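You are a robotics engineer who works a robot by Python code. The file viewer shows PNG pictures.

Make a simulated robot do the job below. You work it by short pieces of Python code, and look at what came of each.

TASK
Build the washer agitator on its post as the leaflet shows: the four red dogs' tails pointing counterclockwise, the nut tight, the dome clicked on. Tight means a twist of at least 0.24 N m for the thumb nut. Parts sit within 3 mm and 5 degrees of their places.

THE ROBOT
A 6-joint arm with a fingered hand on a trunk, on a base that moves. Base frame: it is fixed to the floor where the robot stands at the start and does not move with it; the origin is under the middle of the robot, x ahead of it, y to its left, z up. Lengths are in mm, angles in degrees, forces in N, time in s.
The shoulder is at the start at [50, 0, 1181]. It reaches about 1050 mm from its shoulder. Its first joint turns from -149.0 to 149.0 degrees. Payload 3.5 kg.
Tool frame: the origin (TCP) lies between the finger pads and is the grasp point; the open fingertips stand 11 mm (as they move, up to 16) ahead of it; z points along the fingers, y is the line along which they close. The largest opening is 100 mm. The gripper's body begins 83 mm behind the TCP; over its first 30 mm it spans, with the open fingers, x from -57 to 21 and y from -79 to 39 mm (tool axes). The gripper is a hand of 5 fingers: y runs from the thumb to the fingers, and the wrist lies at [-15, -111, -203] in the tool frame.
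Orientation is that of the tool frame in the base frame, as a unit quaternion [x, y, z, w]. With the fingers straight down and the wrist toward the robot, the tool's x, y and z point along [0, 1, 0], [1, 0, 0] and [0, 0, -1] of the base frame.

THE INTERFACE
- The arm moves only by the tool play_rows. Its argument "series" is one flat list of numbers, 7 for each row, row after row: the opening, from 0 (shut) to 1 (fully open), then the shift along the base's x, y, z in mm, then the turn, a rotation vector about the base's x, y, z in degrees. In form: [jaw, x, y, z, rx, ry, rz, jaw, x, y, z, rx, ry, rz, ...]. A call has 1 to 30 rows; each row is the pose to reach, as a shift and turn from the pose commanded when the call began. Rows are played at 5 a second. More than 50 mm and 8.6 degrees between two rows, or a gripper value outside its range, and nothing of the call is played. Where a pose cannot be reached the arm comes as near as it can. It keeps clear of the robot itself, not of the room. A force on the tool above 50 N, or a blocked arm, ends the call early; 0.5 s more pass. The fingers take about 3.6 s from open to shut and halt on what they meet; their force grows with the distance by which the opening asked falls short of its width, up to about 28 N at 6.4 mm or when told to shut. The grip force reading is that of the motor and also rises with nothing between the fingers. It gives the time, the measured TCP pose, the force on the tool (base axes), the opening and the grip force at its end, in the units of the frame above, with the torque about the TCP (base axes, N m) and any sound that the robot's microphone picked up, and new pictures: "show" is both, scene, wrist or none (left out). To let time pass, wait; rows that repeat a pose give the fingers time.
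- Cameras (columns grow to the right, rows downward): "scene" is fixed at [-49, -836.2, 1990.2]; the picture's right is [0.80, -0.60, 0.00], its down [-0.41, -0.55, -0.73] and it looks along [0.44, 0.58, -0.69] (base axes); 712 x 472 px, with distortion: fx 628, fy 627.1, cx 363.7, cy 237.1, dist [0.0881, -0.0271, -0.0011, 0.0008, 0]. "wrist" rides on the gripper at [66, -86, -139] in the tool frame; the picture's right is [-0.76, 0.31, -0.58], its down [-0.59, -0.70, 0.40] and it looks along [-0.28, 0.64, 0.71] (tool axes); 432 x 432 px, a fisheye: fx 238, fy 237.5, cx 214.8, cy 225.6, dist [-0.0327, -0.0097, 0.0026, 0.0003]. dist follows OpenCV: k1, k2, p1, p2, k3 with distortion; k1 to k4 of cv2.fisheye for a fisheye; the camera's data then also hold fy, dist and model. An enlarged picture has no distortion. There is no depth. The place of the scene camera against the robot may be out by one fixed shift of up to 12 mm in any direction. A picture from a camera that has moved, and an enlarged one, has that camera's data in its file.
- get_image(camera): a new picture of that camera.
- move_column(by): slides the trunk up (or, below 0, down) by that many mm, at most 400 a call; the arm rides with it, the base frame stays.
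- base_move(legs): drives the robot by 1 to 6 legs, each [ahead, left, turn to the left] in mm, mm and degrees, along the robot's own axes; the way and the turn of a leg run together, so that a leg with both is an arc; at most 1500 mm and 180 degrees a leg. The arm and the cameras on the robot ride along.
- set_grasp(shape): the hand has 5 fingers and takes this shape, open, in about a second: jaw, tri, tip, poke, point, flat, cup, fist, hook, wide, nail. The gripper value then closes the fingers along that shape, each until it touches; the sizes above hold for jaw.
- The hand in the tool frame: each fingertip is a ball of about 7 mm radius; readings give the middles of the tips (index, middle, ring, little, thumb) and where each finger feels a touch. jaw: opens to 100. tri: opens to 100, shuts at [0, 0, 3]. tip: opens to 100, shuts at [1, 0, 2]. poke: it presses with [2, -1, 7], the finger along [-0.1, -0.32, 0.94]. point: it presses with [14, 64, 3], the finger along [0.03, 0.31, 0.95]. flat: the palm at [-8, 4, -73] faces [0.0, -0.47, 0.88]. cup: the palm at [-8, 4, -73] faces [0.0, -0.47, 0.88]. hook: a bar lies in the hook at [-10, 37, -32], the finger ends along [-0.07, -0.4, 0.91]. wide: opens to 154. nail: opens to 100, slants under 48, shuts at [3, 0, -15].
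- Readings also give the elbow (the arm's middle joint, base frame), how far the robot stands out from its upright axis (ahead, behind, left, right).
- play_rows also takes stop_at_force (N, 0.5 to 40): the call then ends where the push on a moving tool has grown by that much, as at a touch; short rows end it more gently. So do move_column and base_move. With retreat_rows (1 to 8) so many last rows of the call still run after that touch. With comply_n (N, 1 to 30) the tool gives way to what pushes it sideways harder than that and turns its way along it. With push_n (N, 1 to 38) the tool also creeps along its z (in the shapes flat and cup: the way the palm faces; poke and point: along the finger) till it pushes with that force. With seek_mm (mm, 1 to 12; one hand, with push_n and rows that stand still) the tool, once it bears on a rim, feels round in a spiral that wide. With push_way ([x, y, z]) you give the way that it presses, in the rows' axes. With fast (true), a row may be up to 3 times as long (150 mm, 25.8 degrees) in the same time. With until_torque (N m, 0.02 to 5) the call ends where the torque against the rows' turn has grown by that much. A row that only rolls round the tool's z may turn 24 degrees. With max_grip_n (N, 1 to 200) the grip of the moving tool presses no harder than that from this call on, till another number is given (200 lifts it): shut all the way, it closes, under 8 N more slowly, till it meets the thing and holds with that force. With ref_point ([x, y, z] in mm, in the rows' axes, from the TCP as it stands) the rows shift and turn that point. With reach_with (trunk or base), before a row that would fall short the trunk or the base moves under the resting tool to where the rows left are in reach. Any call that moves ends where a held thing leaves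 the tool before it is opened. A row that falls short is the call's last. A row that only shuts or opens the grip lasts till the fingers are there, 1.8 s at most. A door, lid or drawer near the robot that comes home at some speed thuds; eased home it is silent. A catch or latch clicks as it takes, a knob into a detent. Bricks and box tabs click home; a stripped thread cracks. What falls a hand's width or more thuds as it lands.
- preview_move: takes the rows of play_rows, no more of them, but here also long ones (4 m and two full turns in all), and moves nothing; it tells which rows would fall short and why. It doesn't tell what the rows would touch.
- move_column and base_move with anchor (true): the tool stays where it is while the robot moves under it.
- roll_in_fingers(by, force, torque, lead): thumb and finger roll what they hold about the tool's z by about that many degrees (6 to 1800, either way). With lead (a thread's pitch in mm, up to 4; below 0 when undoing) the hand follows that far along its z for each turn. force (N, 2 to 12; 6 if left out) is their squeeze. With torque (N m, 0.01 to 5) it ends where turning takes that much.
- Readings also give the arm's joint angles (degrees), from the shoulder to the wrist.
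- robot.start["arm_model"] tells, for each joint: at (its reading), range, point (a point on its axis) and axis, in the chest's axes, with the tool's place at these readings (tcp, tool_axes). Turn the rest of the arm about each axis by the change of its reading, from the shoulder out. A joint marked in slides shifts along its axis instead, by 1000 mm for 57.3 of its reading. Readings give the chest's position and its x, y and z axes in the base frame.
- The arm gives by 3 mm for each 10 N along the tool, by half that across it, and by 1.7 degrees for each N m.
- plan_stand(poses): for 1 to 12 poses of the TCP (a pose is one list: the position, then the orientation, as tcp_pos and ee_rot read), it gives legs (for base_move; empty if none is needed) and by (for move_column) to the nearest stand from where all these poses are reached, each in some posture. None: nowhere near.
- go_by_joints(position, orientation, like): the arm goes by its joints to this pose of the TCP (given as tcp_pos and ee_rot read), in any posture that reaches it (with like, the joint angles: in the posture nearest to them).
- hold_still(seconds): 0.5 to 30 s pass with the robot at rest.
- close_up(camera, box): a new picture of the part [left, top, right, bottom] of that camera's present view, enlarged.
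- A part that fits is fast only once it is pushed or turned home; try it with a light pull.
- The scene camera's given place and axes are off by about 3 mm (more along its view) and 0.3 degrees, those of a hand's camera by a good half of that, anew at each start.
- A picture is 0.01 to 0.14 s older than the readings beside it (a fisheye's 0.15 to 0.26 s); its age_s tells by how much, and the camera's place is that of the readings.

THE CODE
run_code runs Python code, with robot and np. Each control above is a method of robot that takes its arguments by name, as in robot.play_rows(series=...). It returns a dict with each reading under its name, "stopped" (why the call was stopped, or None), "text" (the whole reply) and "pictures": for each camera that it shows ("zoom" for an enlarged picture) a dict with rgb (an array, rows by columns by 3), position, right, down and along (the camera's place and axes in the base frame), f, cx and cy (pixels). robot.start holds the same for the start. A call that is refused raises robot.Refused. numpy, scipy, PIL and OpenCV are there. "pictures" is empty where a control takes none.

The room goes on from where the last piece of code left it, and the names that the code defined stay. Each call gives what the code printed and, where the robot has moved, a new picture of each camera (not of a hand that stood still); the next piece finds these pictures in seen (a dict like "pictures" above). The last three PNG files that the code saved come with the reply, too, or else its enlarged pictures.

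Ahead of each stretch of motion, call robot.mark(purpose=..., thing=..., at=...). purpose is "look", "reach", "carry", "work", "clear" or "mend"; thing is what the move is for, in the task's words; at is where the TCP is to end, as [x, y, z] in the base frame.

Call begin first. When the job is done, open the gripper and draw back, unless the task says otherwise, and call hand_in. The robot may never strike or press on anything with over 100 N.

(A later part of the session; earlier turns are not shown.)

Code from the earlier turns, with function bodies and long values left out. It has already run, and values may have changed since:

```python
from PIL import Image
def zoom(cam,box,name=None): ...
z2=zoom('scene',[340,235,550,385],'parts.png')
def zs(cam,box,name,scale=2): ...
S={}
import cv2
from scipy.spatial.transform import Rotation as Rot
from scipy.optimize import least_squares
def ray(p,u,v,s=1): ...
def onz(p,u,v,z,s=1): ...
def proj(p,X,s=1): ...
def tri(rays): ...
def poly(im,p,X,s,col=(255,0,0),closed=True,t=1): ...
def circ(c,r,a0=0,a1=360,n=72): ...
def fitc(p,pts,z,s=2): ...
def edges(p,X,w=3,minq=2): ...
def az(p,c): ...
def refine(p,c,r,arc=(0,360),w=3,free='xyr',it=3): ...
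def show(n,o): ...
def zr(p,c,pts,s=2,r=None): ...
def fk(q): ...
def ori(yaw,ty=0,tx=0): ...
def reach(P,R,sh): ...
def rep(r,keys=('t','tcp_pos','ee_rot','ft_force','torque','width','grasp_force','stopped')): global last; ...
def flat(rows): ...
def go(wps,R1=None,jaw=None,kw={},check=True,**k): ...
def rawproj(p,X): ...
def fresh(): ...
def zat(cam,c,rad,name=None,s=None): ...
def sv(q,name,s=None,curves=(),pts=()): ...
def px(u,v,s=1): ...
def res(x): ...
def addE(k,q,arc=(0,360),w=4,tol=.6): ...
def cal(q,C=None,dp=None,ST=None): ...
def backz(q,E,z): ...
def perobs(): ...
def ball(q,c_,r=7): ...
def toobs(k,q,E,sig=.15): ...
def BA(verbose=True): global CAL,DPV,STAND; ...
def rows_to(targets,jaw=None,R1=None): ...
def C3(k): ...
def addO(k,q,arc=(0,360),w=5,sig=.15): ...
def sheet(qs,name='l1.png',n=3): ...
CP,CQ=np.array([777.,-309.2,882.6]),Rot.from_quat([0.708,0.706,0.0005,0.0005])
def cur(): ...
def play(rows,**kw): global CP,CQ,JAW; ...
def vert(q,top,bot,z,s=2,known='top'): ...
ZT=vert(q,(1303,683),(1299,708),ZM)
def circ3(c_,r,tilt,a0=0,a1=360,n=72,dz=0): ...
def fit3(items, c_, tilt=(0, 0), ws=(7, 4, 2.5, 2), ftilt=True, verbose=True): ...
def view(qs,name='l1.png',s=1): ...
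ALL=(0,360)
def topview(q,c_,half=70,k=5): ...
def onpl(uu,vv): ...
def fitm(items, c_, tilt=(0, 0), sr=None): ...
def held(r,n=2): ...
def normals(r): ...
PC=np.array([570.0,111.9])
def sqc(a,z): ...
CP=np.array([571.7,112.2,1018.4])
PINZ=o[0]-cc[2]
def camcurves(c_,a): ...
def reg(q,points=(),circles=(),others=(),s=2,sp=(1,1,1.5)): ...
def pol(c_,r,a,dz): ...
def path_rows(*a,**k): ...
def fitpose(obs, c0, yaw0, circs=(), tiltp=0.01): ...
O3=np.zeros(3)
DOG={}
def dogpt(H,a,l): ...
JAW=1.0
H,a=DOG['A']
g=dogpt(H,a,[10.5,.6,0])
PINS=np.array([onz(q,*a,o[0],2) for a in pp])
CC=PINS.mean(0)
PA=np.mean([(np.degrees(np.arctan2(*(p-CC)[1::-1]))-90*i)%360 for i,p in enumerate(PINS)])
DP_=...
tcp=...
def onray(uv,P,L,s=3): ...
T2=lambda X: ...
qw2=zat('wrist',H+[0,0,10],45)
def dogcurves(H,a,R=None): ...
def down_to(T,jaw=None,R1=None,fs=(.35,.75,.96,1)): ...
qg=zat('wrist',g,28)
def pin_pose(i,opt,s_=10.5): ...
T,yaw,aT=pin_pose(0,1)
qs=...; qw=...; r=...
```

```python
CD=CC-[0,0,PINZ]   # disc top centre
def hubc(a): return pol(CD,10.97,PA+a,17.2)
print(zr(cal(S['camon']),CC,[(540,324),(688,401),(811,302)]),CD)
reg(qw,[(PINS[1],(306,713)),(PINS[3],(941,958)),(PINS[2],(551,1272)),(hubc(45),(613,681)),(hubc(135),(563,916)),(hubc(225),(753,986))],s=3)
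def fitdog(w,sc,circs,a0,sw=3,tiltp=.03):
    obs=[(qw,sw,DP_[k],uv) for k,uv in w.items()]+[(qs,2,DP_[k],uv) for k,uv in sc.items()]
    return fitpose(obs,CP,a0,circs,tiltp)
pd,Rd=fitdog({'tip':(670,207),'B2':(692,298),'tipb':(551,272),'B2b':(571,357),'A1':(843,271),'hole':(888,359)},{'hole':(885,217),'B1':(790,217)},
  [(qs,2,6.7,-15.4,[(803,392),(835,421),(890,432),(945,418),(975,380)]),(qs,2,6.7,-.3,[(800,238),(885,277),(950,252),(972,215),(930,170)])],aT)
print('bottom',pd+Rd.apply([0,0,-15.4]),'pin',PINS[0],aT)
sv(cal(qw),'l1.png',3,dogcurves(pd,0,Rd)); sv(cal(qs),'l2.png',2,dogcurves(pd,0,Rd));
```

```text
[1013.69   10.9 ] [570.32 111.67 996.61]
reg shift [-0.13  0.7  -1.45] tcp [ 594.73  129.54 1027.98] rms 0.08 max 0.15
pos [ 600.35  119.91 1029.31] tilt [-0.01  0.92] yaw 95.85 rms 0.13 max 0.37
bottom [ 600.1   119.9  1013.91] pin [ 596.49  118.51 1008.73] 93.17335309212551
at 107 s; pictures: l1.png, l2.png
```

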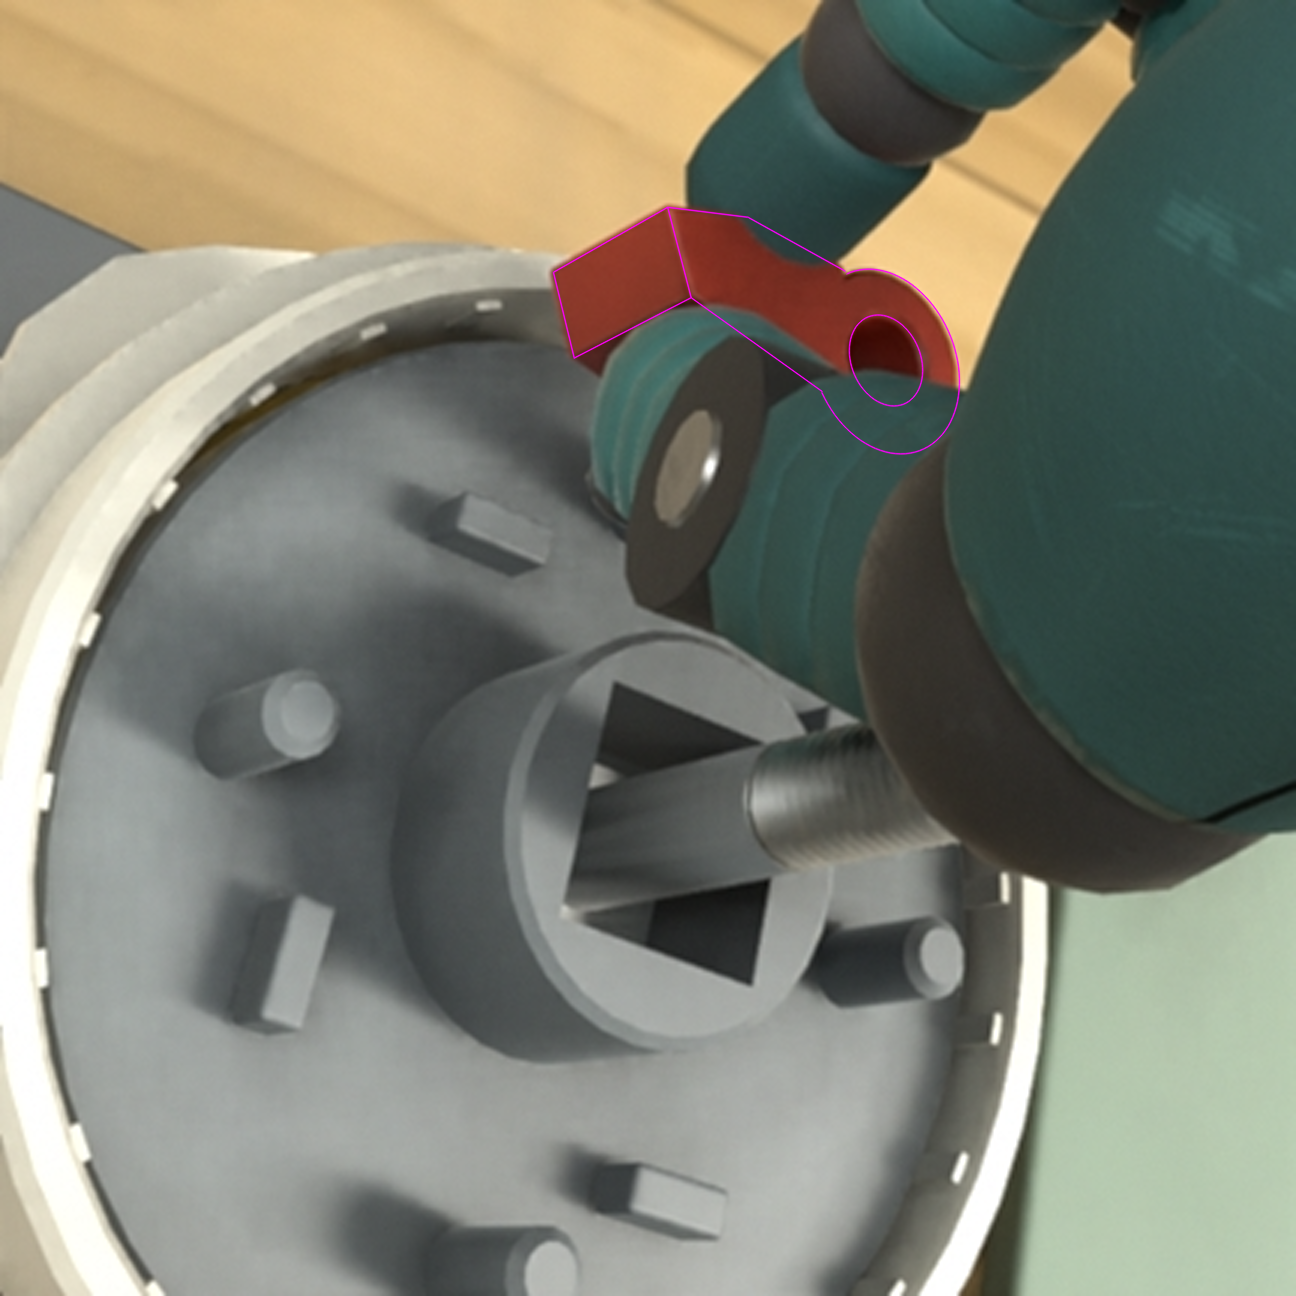

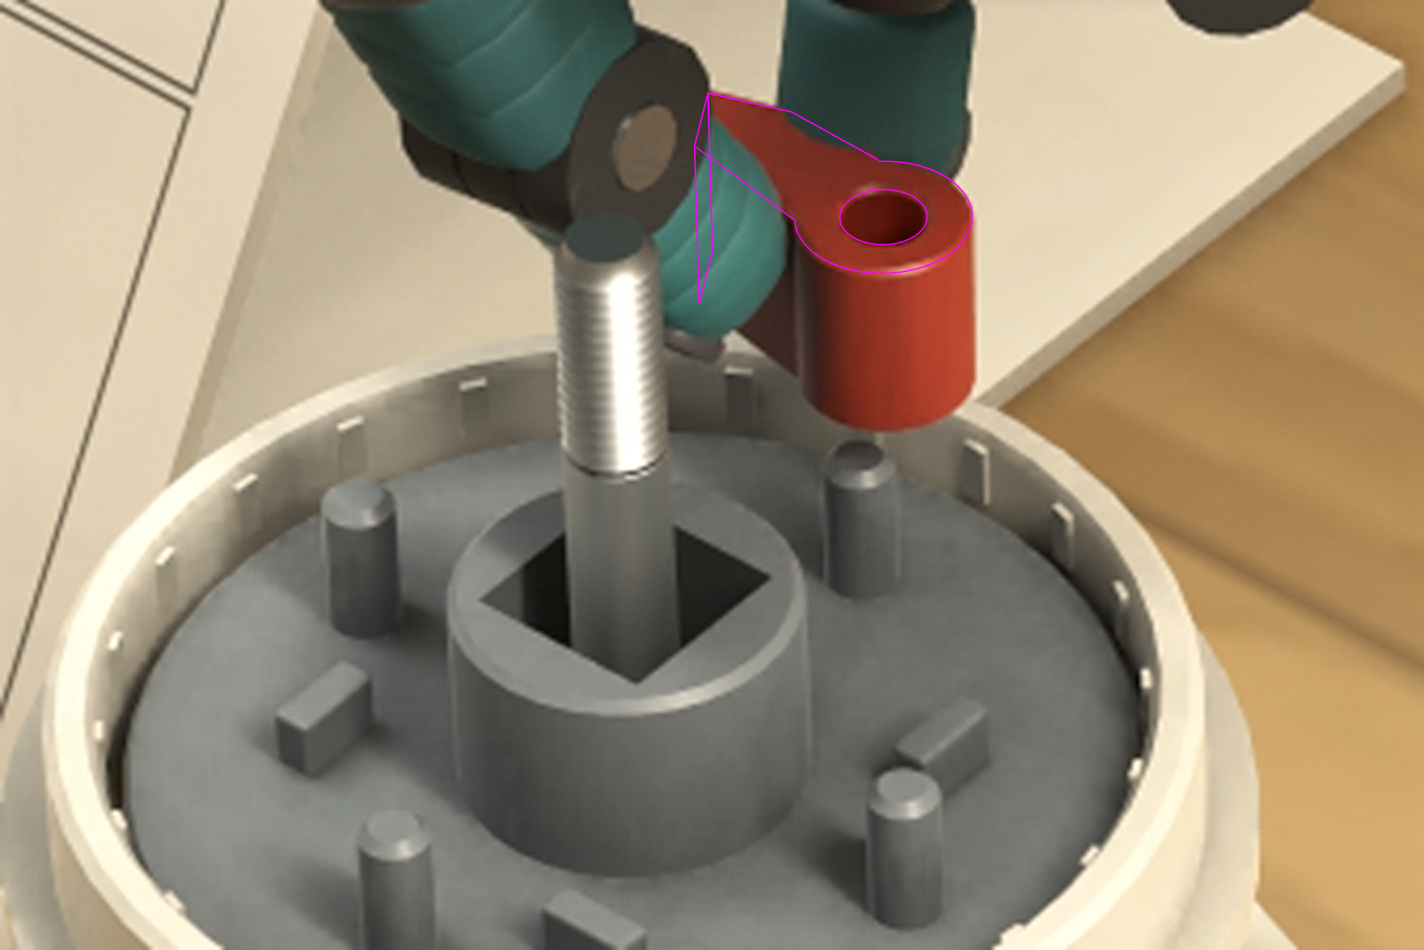

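```python
def track(qa,Xa,qb,Xb,half=4.5,srch=3.5,k=12):
    A_=topview(cal(qa),Xa,half,k); B_=topview(cal(qb),Xb,half+srch,k)
    m=cv2.matchTemplate(B_,A_,cv2.TM_CCOEFF_NORMED); _,sc,_,(j,i)=cv2.minMaxLoc(m)
    X=np.array(Xb)+[-(i/k-srch),-(j/k-srch),0]
    return proj(cal(qb),X,2)[0],sc,X
def align(pd,Rd,target,aT,local=(0,0,-15.4),ftilt=1.,n=(.45,.85,.98,1),**kw):
    B_=pd+Rd.apply(local); dR=Rot.from_euler('z',aT,degrees=True)*Rd.inv(); rv=np.degrees(dR.as_rotvec())*[ftilt,ftilt,1]; dR=Rot.from_rotvec(np.radians(rv))
    sh=np.array(target)-(CP+dR.apply(B_-CP)); print('shift',sh,'turn',rv); Rn=dR*Rd
    play([[JAW]+list(sh*f)+list(rv*f) for f in n],**kw)
    return np.array(target)-Rn.apply(local),Rn
def remeasure(pdn,Rdn,refs,wl,sl):
    global qw,qs,pd,Rd
    fresh(); qw2=zat('wrist',(CP+2*CC)/3,45); qs2=zat('scene',pdn-[0,0,10],30)
    pts=[]
    for X in refs:
        uv,sc,_=track(qw,X,qw2,X)
        if sc>.8: pts.append((X,uv))
    print('refs',len(pts)); reg(qw2,pts); obs=[]
    for qa,qb,ls in((qw,qw2,wl),(qs,qs2,sl)):
        for L in ls:
            L=DP_[L] if isinstance(L,str) else L
            uv,sc,_=track(qa,pd+Rd.apply(L),qb,pdn+Rdn.apply(L))
            if sc>.75: obs.append((qb,2,L,uv))
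    print('obs',len(obs)); pd,Rd=fitpose(obs,pdn,Rdn.as_euler('zyx',degrees=True)[0],tiltp=.03); qw,qs=qw2,qs2
    qw['cv']=dogcurves(pd,0,Rd)+[circ(p,2) for p in PINS]; qs['cv']=dogcurves(pd,0,Rd); view([qw,qs])
    B_=pd+Rd.apply([0,0,-15.4]); i=np.linalg.norm(PINS-B_,axis=1).argmin(); print('bottom-pin',B_-PINS[i])
pdn,Rdn=align(pd,Rd,PINS[0]+[0,0,1.8],aT)
refs=[PINS[1],PINS[3],hubc(45),hubc(135),hubc(225)]; wl=['tip','B2','tipb','A1','hole']; sl=['hole',[-4,3,-15.4]]
remeasure(pdn,Rdn,refs,wl,sl)
```

```text
shift [-3.43 -1.18 -3.46] turn [-0.02 -0.92 -2.68]
t: 108.4; tcp_pos: [592.5, 127.3, 1026.5]; ee_rot: [0.689, 0.724, 0.005, 0.008]; ft_force: [-0.3, 0.1, 0.1]; torque: [0.01, -0.02, 0.01]; width: 3.1; grasp_force: 7.4; fingertips: [[0.6, 10.9, 3.3], [-8.9, -16.0, -48.9], [-22.9, -20.2, -53.3], [-32.2, -16.6, -61.9], [-0.6, -7.9, 2.8]]; touch: [[0.9, 7.0, 3.2], -, -, -, [0.1, -3.8, 3.4]]
refs 4
reg shift [ 1.19  1.18 -1.76] tcp [ 593.48  128.49 1024.23] rms 0.05 max 0.09
obs 7
pos [ 596.37  117.6  1025.47] tilt [-3.67 -4.86] yaw 86.73 rms 0.42 max 0.83
bottom-pin [ 1.19 -1.89  1.43]
at 108 s; pictures: scene, wrist, l1.png
```

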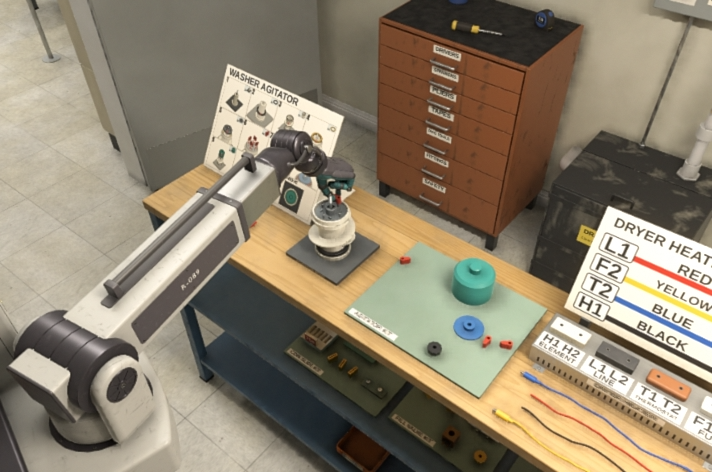

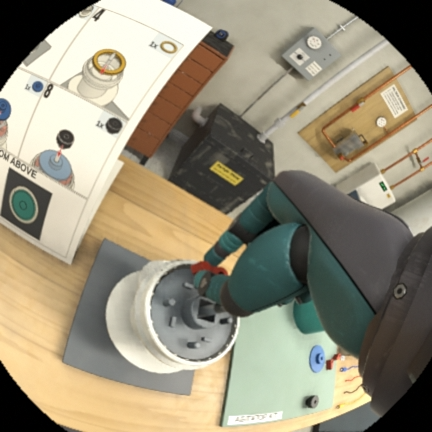

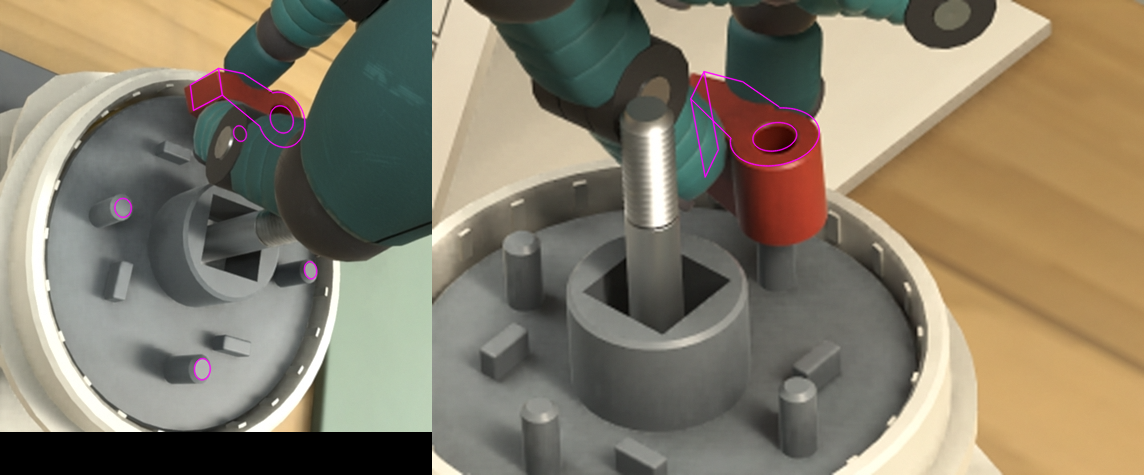

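```python
c_,t_=fit3([(qs,3.3,0,ALL),(qs,6.7,-15.4,(-60,70)),(qw,3.2,0,(170,360))],pdn,ftilt=False,ws=(4,2.5,2))
print(c_-[0,0,15.4]-PINS[0]); qw['cv']=dogcurves(c_,0,Rdn); qs['cv']=dogcurves(c_,0,Rdn); view([qw,qs])
```

```text
c [ 596.23  118.03 1025.67] tilt [ 0. -0.] dr [-0.37 -0.14  0.22] med 0.06
[-0.25 -0.47  1.55]
at 108 s; pictures: l1.png
```

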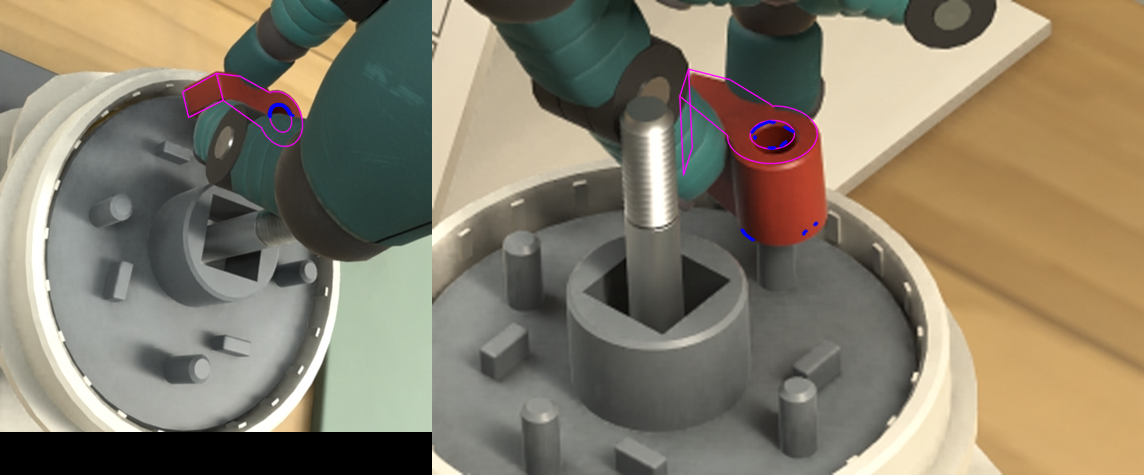

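```python
r=play([[JAW,.1,.8,-dz,0,0,0] for dz in (.3,1.5,3,5,7,9,10)],stop_at_force=2.5)
fresh(); qw=zat('wrist',PINS[0]+[0,8,0],30); qs=zat('scene',PINS[0],22)
pe=PINS[0]+[0,0,15.4+1.3-10]; qw['cv']=dogcurves(pe,aT); qs['cv']=dogcurves(pe,aT); view([qw,qs])
```

```text
t: 110.2; tcp_pos: [592.2, 128.4, 1012.0]; ee_rot: [0.689, 0.724, 0.004, 0.007]; ft_force: [0.4, -0.6, -0.8]; torque: [0.0, -0.01, 0.0]; width: 4.0; grasp_force: 6.8; fingertips: [[0.6, 10.9, 3.3], [-8.9, -16.0, -48.9], [-22.9, -20.2, -53.3], [-32.2, -16.6, -61.9], [-0.6, -7.9, 2.8]]; touch: [[0.5, 5.6, 2.7], -, -, -, [0.2, -2.9, 2.5]]
at 110 s; pictures: scene, wrist, l1.png
```

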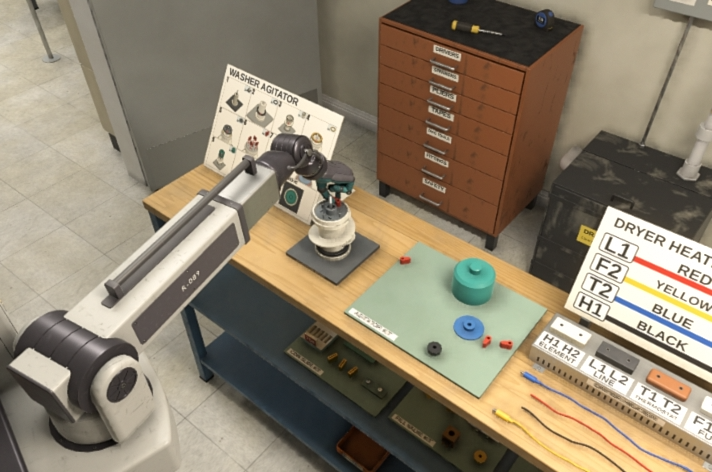

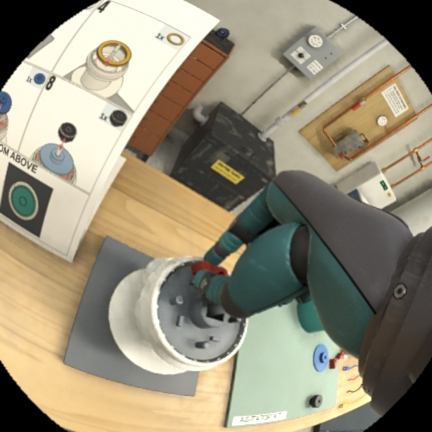

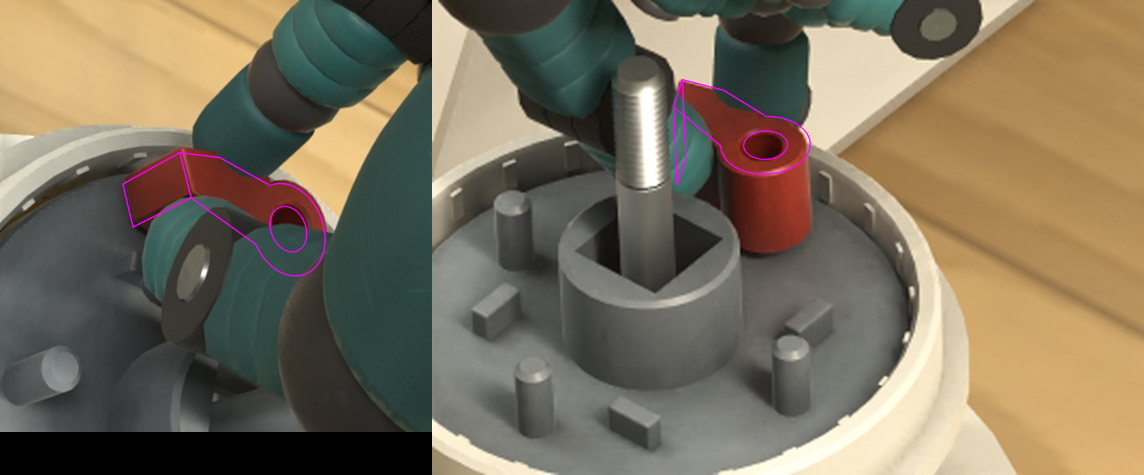

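```python
v=CQ.apply([0,1.0,0])
r=play([[JAW,v[0]*f,v[1]*f,-1*f,0,0,0] for f in (.5,1)],max_grip_n=1.5)
def dogangle(q,i,z,a0,arcs=(('A1','A2'),('A2','tip'),('tip','B2'),('B2','B1'))):
    pass
fresh(); qw=zat('wrist',PINS[0]+[0,8,0],30); qs=zat('scene',PINS[0],22)
pe=PINS[0]+[0,0,15.4+1.3-11]; qw['cv']=dogcurves(pe,aT); qs['cv']=dogcurves(pe,aT); view([qw,qs])
```

```text
t: 111.1; tcp_pos: [592.6, 128.0, 1011.9]; ee_rot: [0.689, 0.724, 0.005, 0.008]; ft_force: [0.9, -0.3, -0.4]; torque: [-0.03, -0.01, 0.0]; width: 5.6; grasp_force: 2.0; fingertips: [[0.4, 11.8, 3.2], [-8.4, -14.5, -42.4], [-23.3, -17.9, -48.8], [-31.8, -16.6, -56.6], [0.6, -9.1, 3.2]]; touch: [[1.1, 7.1, 3.2], -, -, -, [-0.7, -2.1, 2.7]]
at 111 s; pictures: scene, wrist, l1.png
```

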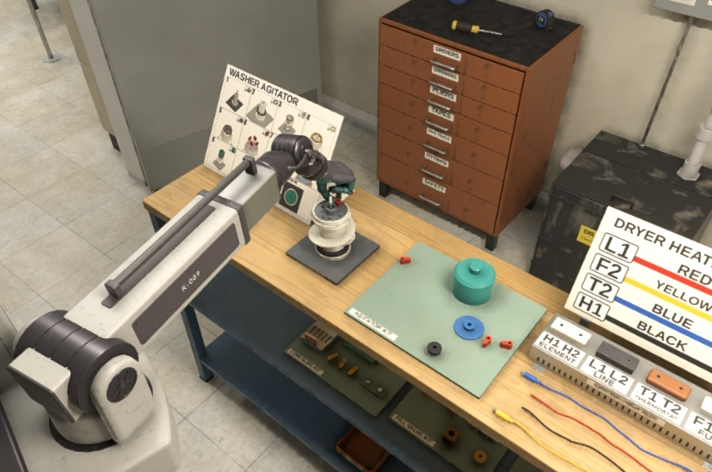

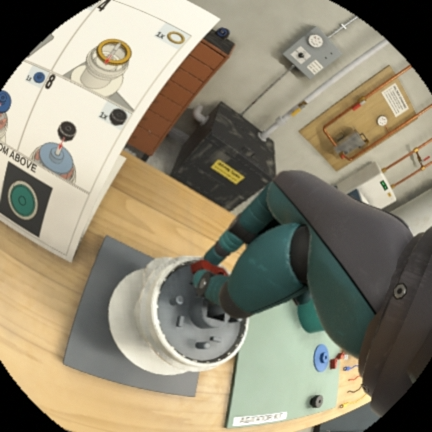

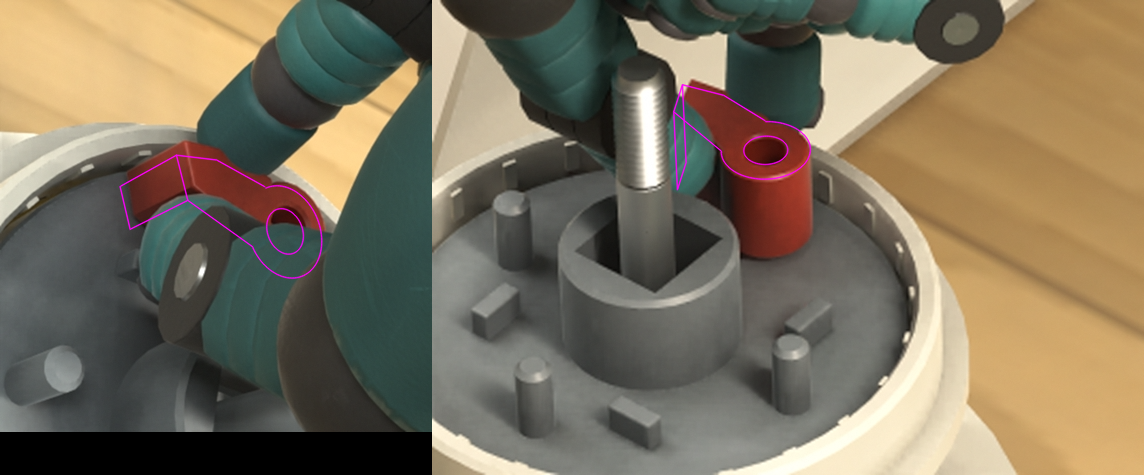

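```python
v=CQ.apply([0,-.7,0])
robot.mark(purpose='clear',thing='red dog 1',at=[593,128,1070])
r=play([[JAW,v[0],v[1],0,0,0,0],[.125,v[0],v[1],0,0,0,0]])
fresh(); qw=zat('wrist',PINS[0]+[0,8,0],30); qs=zat('scene',PINS[0],22)
pe=PINS[0]+[0,0,15.4-PINZ]; qw['cv']=dogcurves(pe,aT); qs['cv']=dogcurves(pe,aT); view([qw,qs])
```

```text
t: 112.6; tcp_pos: [592.4, 128.1, 1011.7]; ee_rot: [0.689, 0.724, 0.005, 0.008]; ft_force: [0.1, 1.3, 0.4]; torque: [-0.01, 0.01, -0.01]; width: 13.0; grasp_force: 0.1; fingertips: [[1.0, 13.7, 2.2], [-8.4, -14.0, -39.8], [-23.3, -18.4, -46.8], [-33.5, -16.9, -55.2], [2.8, -12.3, 1.8]]; touch: [-, -, -, -, [-5.0, -18.1, 0.3]]
at 113 s; pictures: scene, wrist, l1.png
```

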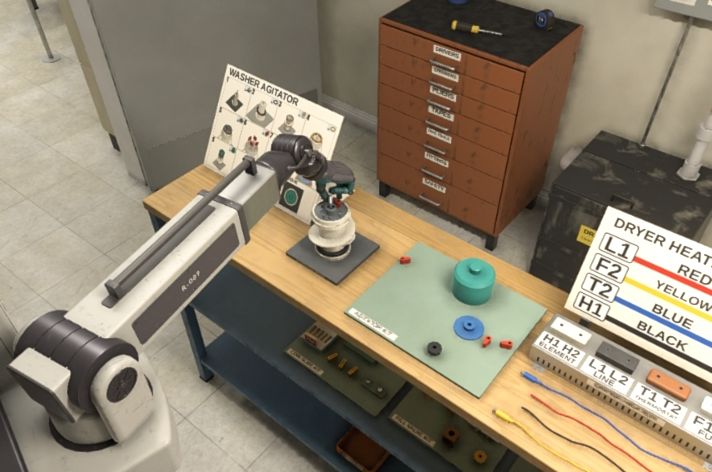

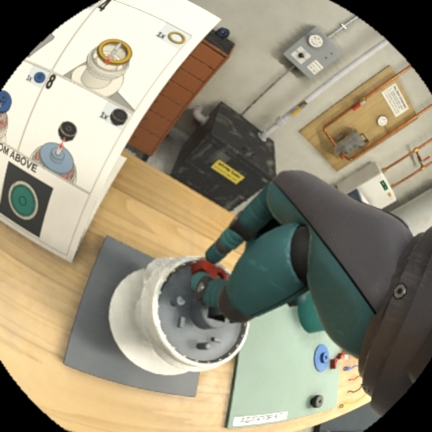

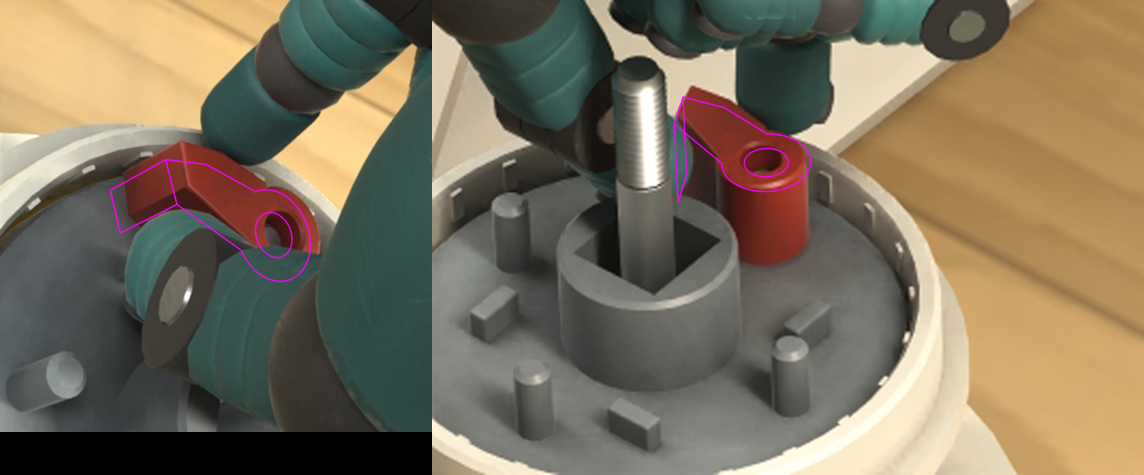

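```python
def ang(q,h,t,z=1012.3,s=1):
    qq=cal(q); A_=onz(qq,*h,z,s); B_=onz(qq,*t,z,s); return A_.round(1),np.degrees(np.arctan2(*(B_-A_)[1::-1])).round(1),np.linalg.norm(B_-A_).round(1)
print(ang(qs,(763-432,159),(692-432,86)),ang(qw,(280,229),(183,142)),aT)
tv=[topview(cal(q),PINS[0]+[0,8,3.6],18,14) for q in (qw,qs)]; Image.fromarray(np.hstack(tv)).save('l1.png')
```

```text
(array([ 596.4,  119.1, 1012.3]), np.float64(86.2), np.float64(20.5)) (array([ 597.7,  118. , 1012.3]), np.float64(85.4), np.float64(19.6)) 93.17335309212551
at 113 s; pictures: l1.png
```

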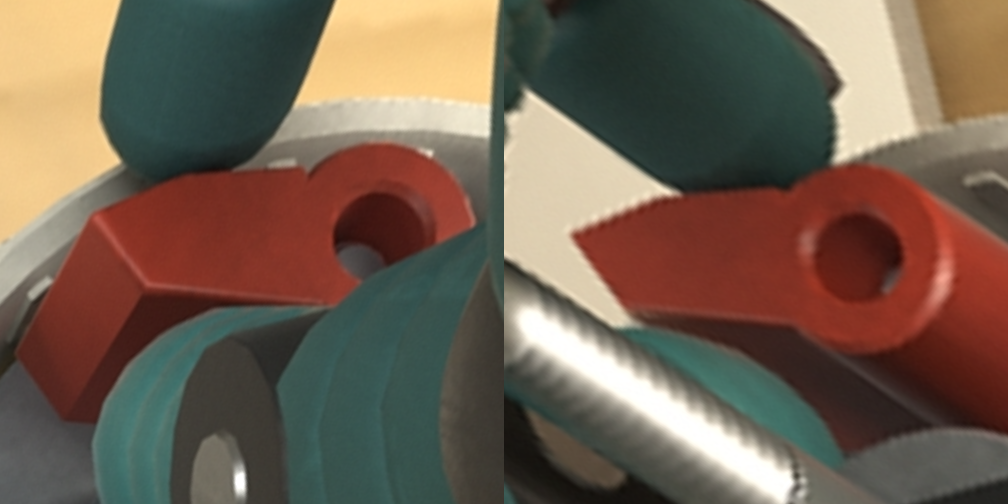

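```python
robot.mark(purpose='work',thing='red dog 1',at=[591,129,1014])
v=CQ.apply([1.0,-1.8,0])
r=play([[JAW,v[0]*f,v[1]*f,1.5*f,0,0,0] for f in (.5,.9,1)])
def dogview(i,name='l1.png',rad=18,z=1012.3):
    global qw,qs
    a=PA+90*i+78.5; pe=np.r_[PINS[i][:2],z]; m=dogpt(pe,a,[7,0,0]); fresh(); qw=zat('wrist',m,28); qs=zat('scene',m,20); ims=[]
    for q in (qw,qs):
        im=topview(cal(q),m,rad,14).copy()
        for X in dogcurves(pe,a)[:3]: cv2.polylines(im,[np.round(np.c_[(m[1]-X[:,1]+rad)*14,(m[0]-X[:,0]+rad)*14]).astype(np.int32)],False,(255,0,255),1,cv2.LINE_AA)
        ims.append(im)
    Image.fromarray(np.hstack(ims)).save(name)
dogview(0)
```

```text
t: 113.5; tcp_pos: [589.6, 130.7, 1016.8]; ee_rot: [0.689, 0.724, 0.005, 0.008]; ft_force: [-0.4, 1.5, 0.6]; torque: [-0.03, 0.0, 0.0]; width: 10.9; grasp_force: 0.0; fingertips: [[1.0, 13.7, 2.2], [-8.4, -14.0, -39.8], [-23.3, -18.4, -46.8], [-33.5, -16.9, -55.2], [1.0, -12.9, 2.6]]; touch: [-, -, -, -, [-6.1, -18.3, 2.9]]
at 114 s; pictures: scene, wrist, l1.png
```

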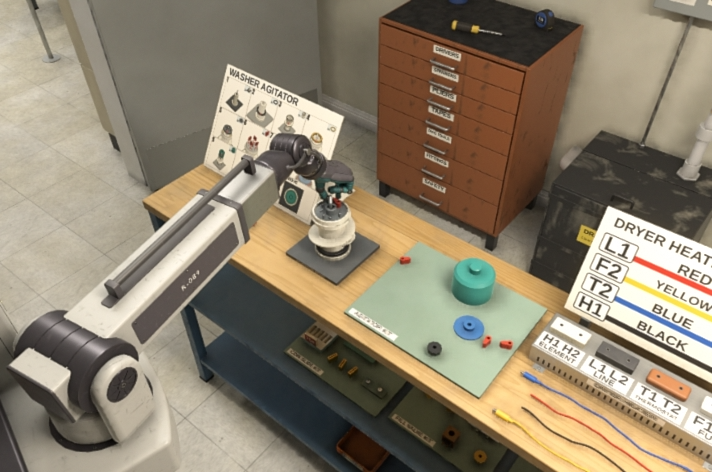

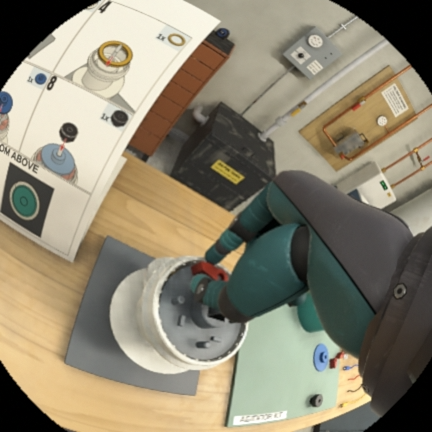

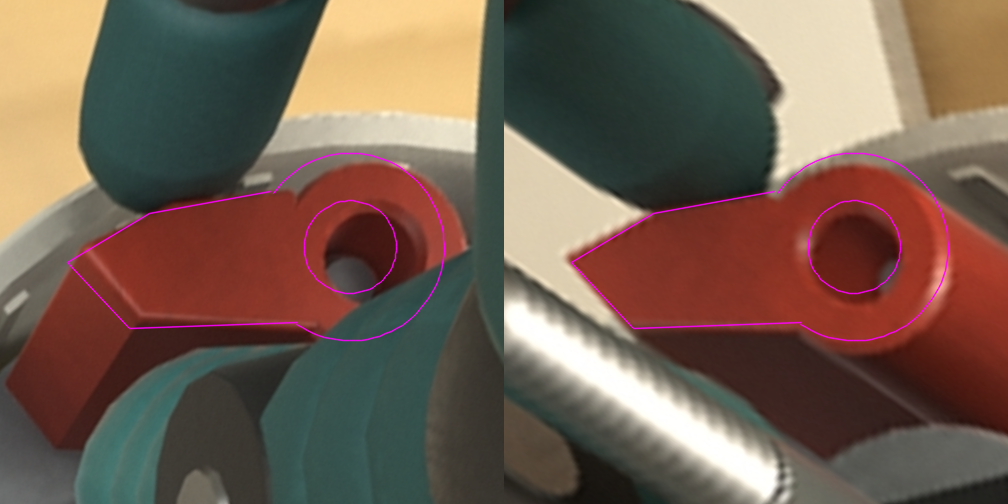

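```python
q=zat('scene',[740,-400,890],70); sv(q,'l1.png',1)
qq=cal(z2); b=onz(qq,617,390,ZT); zt=vert(qq,(628,343),(617,390),ZT,1,known='bot'); print(b,zt,onz(qq,700,248,zt))
H,a=DOG['C']; g=dogpt(H,a,[10.5,.6,0]); Q=ori(a-88); print(g,g+Q.apply([[-33,-16,-49],[-48,22,-42],[-58,25,-70],[-28,28,-35]]))
```

```text
[ 714.37 -409.39  864.23] 915.7703640027502 [ 814.59 -382.71  915.77]
[ 691.07 -359.48  887.  ] [[ 702.76 -394.24  936.  ]
 [ 740.39 -378.34  929.  ]
 [ 749.53 -383.38  957.  ]
 [ 730.67 -359.86  922.  ]]
at 114 s; pictures: l1.png
```

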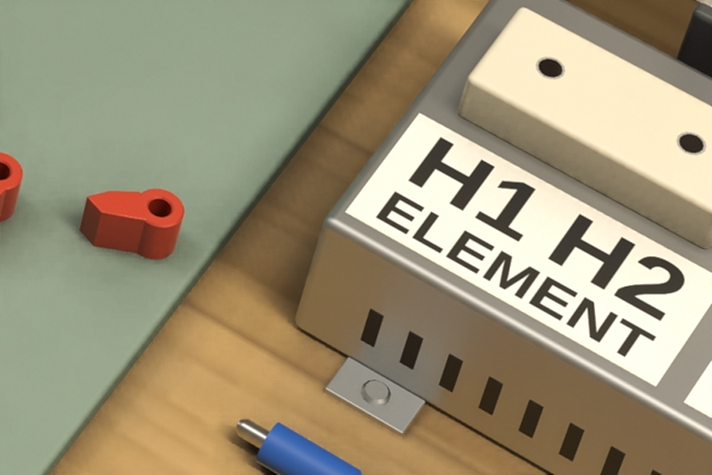

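```python
robot.mark(purpose='clear',thing='red dog 1',at=[592,131,1075])
v=CQ.apply([0,-.55,0]); w_=CQ.apply([1.5,1.0,0])
r=play([[JAW,v[0],v[1],.2,0,0,0],[JAW,v[0],v[1]+.5,5,0,0,0],[JAW,w_[0],w_[1],16,0,0,0]])
robot.mark(purpose='reach',thing='red dog 2',at=[g[0],g[1],885.9])
r=go([CP+[2,2,58],[670,-250,1040],[g[0],g[1],960],[g[0],g[1],903]],ori(a-88),jaw=.17,blend=50,step=38,jspan=(.3,.6),rspan=(.15,.85))
dogview(0,'l2.png')
qw=zat('wrist',g,28); qs=zat('scene',g,25); qw['cv']=dogcurves(H,a); qs['cv']=dogcurves(H,a); view([qw,qs]); print(CP,qw['position']-CQ.apply([66,-86,-139]))
```

```text
t: 114.6; tcp_pos: [593.0, 130.6, 1033.5]; ee_rot: [0.689, 0.724, 0.005, 0.008]; ft_force: [0.0, 0.4, 0.0]; torque: [-0.01, 0.0, 0.02]; width: 11.3; grasp_force: 0.0; fingertips: [[1.0, 13.7, 2.2], [-7.8, -13.0, -38.8], [-23.1, -17.8, -45.3], [-32.6, -17.3, -54.2], [0.4, -14.0, 3.2]]
t: 119.6; tcp_pos: [689.3, -359.3, 903.2]; ee_rot: [0.389, 0.921, 0.001, -0.002]; ft_force: [-0.5, -0.1, 0.2]; torque: [0.0, 0.01, -0.03]; width: 15.4; grasp_force: 0.0; fingertips: [[1.0, 13.9, 3.3], [-8.3, -12.3, -32.7], [-22.5, -17.3, -41.0], [-33.5, -15.5, -48.6], [0.8, -15.6, 3.3]]
Traceback (most recent call last):
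  File "code84", line 6, in <module>
    dogview(0,'l2.png')
    ~~~~~~~^^^^^^^^^^^^
  File "code82", line 6, in dogview
    a=PA+90*i+78.5; pe=np.r_[PINS[i][:2],z]; m=dogpt(pe,a,[7,0,0]); fresh(); qw=zat('wrist',m,28); qs=zat('scene',m,20); ims=[]
                                                                                ~~~^^^^^^^^^^^^^^
  File "code15", line 15, in zat
    r=robot.close_up(camera=cam,box=[int(round(b)) for b in box]); q=r['pictures']['zoom']; q['cam']=cam; q['rd']=last
Refused: -22 is not a number from 0 to 432
at 120 s; pictures: scene, wrist
```

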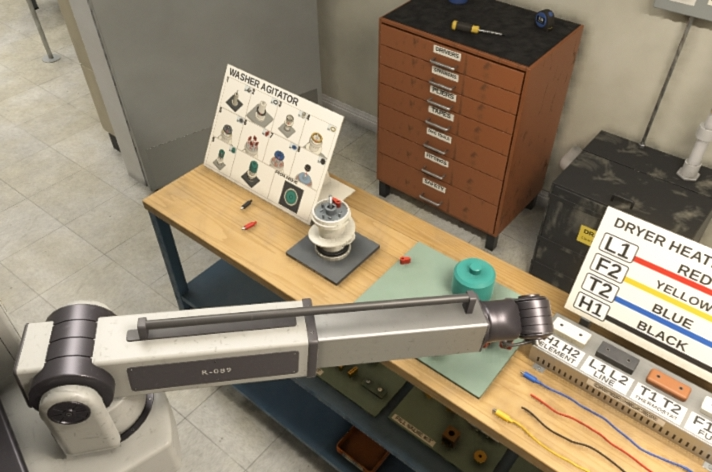

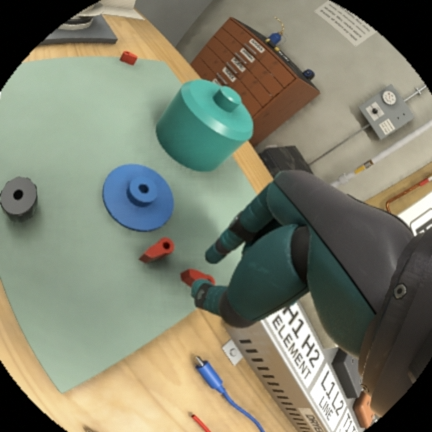

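```python
r=down_to([g[0],g[1],885.9])
fresh(); qw=zat('wrist',g,28); qs=zat('scene',[570,112,1008],38)
def update_pins(qs,free):
    global PINS,CC,PA,CD
    P=np.array([track(S['camon'],PINS0[i],qs,PINS[i],half=3,srch=2)[2] for i in free])
    o=least_squares(lambda x:np.concatenate([pol([x[0],x[1],0],26.99,x[2]+90*i,0)[:2]-p[:2] for i,p in zip(free,P)]+[(x[:2]-PC)*.3,[(x[2]-14.6)*.03]]),[*CC[:2],PA])
    CC=np.r_[o.x[:2],CC[2]]; PA=o.x[2]; PINS=np.array([pol(CC,26.99,PA+90*i,0) for i in range(4)]); CD=CC-[0,0,PINZ]; print('cam',CC,PA.round(2),'res',abs(o.fun).max().round(2))
PINS0=PINS.copy(); update_pins(qs,[1,2,3])
qw['cv']=dogcurves(H,a); qs['cv']=dogcurves(np.r_[PINS[0][:2],1012.1],PA+78.5)[:3]+[circ(p,2) for p in PINS[1:]]; view([qw,qs]); print(CP,qw['position']-CQ.apply([66,-86,-139]))
```

```text
t: 120.7; tcp_pos: [692.2, -359.6, 885.6]; ee_rot: [0.389, 0.921, 0.001, -0.002]; ft_force: [-0.5, 0.0, 0.0]; torque: [-0.01, -0.03, -0.01]; width: 15.4; grasp_force: 0.1; fingertips: [[1.0, 13.9, 3.3], [-8.3, -12.3, -32.7], [-22.5, -17.3, -41.0], [-33.5, -15.5, -48.6], [0.8, -15.6, 3.3]]
cam [ 569.99  111.51 1008.73] 14.07 res 0.12
[ 691.35 -359.51  885.83] [ 690.46 -359.19  887.58]
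at 121 s; pictures: scene, wrist, l1.png
```

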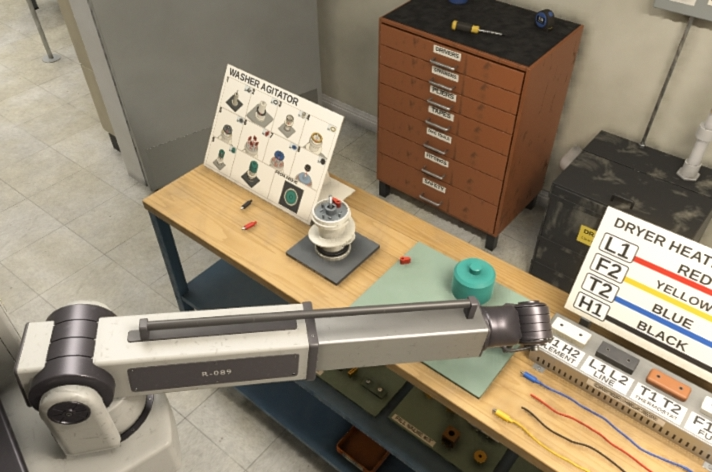

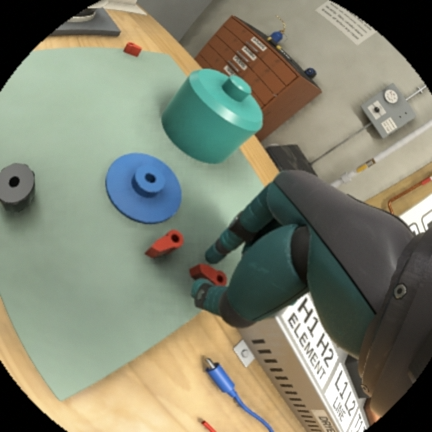

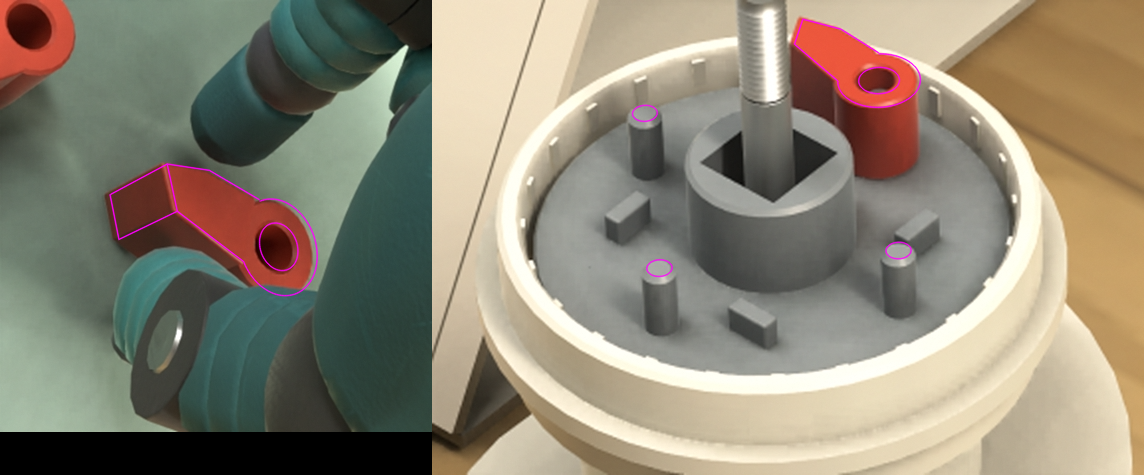

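```python
v=CQ.apply([1,0,0])
r=play([[.1,v[0],v[1],.8,0,0,0],[0,v[0],v[1],.8,0,0,0]],max_grip_n=6)
def pin_pose(i,opt,hole):
    a=PA+90*i+78.5; yaw=a-90.6 if opt==1 else a+90; return PINS[i]-ori(yaw).apply([hole[0],hole[1],0]),yaw,a
T,yaw,aT=pin_pose(1,1,(-10.5,4.0))
if held(r):
    robot.mark(purpose='carry',thing='red dog 2',at=[T[0],T[1],1016])
    r=go([[g[0],g[1],1000],[T[0]+15,30,1080],[T[0],T[1],1080],[T[0],T[1],1029]],ori(yaw),blend=50,step=36,rspan=(.15,.8))
    fresh(); qw=zat('wrist',(CP+2*CC)/3,42,'l1.png',2); qs=zat('scene',(CP+CC)/2,32,'l2.png',1)
    print(CP,qw['position']-CQ.apply([66,-86,-139]))
```

```text
t: 122.4; tcp_pos: [691.1, -358.9, 885.3]; ee_rot: [0.389, 0.921, 0.001, -0.002]; ft_force: [-1.4, -0.4, 0.4]; torque: [0.03, 0.0, 0.02]; width: 6.9; grasp_force: 6.5; fingertips: [[0.8, 11.9, 2.8], [-8.5, -13.2, -36.4], [-22.6, -18.2, -45.0], [-32.4, -17.5, -53.5], [1.4, -8.3, 2.4]]; touch: [[1.5, 7.0, 2.7], -, -, -, [0.6, -1.9, 2.8]]
would fall short: row 11, 12, 13, 14, 15, 16, 17, 18, 19, 20 (row 11: the arm would meet the robot's body; short by 27.0 mm and 3.0 degrees; another posture of the arm reaches the last pose; with reach_with the robot looks for a place from which the rows are in reach)
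fingertips at the last pose, as now bent (base frame): [[552.0, 145.0, 1026.0], [563.0, 121.0, 1066.0], [577.0, 116.0, 1074.0], [586.0, 118.0, 1083.0], [552.0, 125.0, 1027.0]]
Traceback (most recent call last):
  File "code86", line 8, in <module>
    r=go([[g[0],g[1],1000],[T[0]+15,30,1080],[T[0],T[1],1080],[T[0],T[1],1029]],ori(yaw),blend=50,step=36,rspan=(.15,.8))
  File "code13", line 28, in go
    if PV_OK not in t: print(t); raise Exception('preview')
                                 ^^^^^^^^^^^^^^^^^^^^^^^^^^
Exception: preview
at 122 s; pictures: scene, wrist
```

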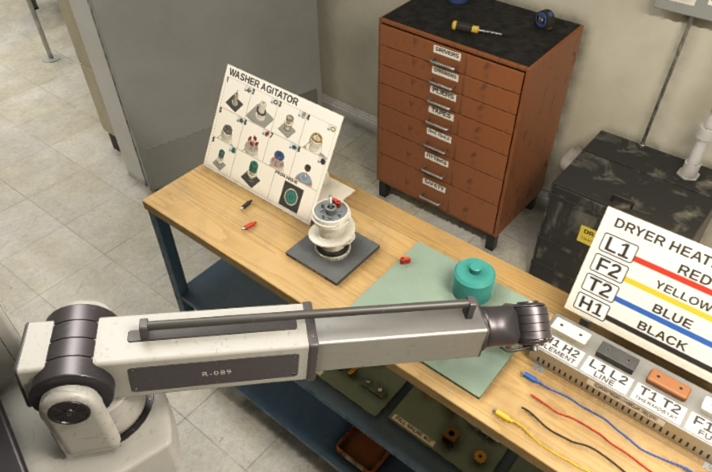

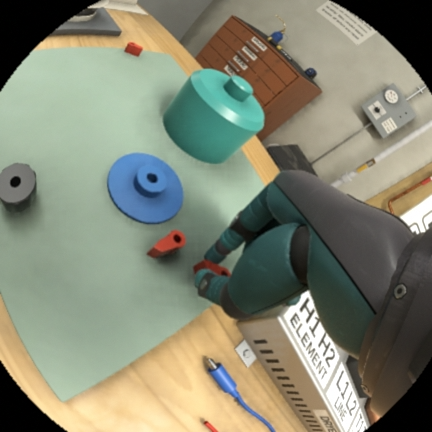

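```python
for rs in [(.45,.92),(.6,.95),(.75,1)]:
    rows=path_rows([[g[0],g[1],1000],[T[0]+15,30,1075],[T[0],T[1],1075],[T[0],T[1],1029]],ori(yaw),blend=50,step=36,rspan=rs,astep=30)
    print(rs,len(rows),robot.preview_move(series=flat(rows))['text'].split('\n')[0])
def pv(poses):
    rows=[[JAW]+list(np.array(P)-CP)+list(np.degrees((R*CQ.inv()).as_rotvec())) for P,R in poses]
    return robot.preview_move(series=flat(rows))['text'].split('\n')[0]
for z in (1016,1075):
    print(z,pv([([690,-359,1075],ori(44))]+[([T[0],T[1],z],ori(y)) for y in (44,70,75,80,85,88,92,96,100)]))
    print('pin3',z,pv([([690,-359,1075],ori(44))]+[([587,85,z],ori(y)) for y in (44,70,75,80,85,88,92,96,100)]))
```

```text
(0.45, 0.92) 21 would fall short: row 16, 17, 18 (row 16: the arm would meet the robot's body; short by 17.0 mm and 3.0 degrees; another posture of the arm reaches the last pose; with reach_with the robot looks for a place from which the rows are in reach)
(0.6, 0.95) 21 would fall short: row 18 (row 18: the arm would meet the robot's body; short by 18.0 mm and 4.0 degrees; another posture of the arm reaches the last pose; with reach_with the robot looks for a place from which the rows are in reach)
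(0.75, 1) 21 every row is in reach
1016 every row is in reach
pin3 1016 every row is in reach
1075 would fall short: row 8, 9, 10 (row 8: the arm would meet the robot's body; short by 0.0 mm and 3.0 degrees; no clear posture reaches the last pose from here; it does with the base 0.0 mm ahead and -200.0 to the left; it does with the tool turned by [12.0, -9.0, 0.0] degrees about the base axes; with reach_with the robot looks for a place from which the rows are in reach)
pin3 1075 would fall short: row 7, 8, 9, 10 (row 7: the arm would meet the robot's body; short by 0.0 mm and 3.0 degrees; no clear posture reaches the last pose from here; it does with the base 0.0 mm ahead and -200.0 to the left; it does with the tool turned by [12.0, -9.0, 0.0] degrees about the base axes; with reach_with the robot looks for a place from which the rows are in reach)
at 122 s; pictures: scene, wrist
```

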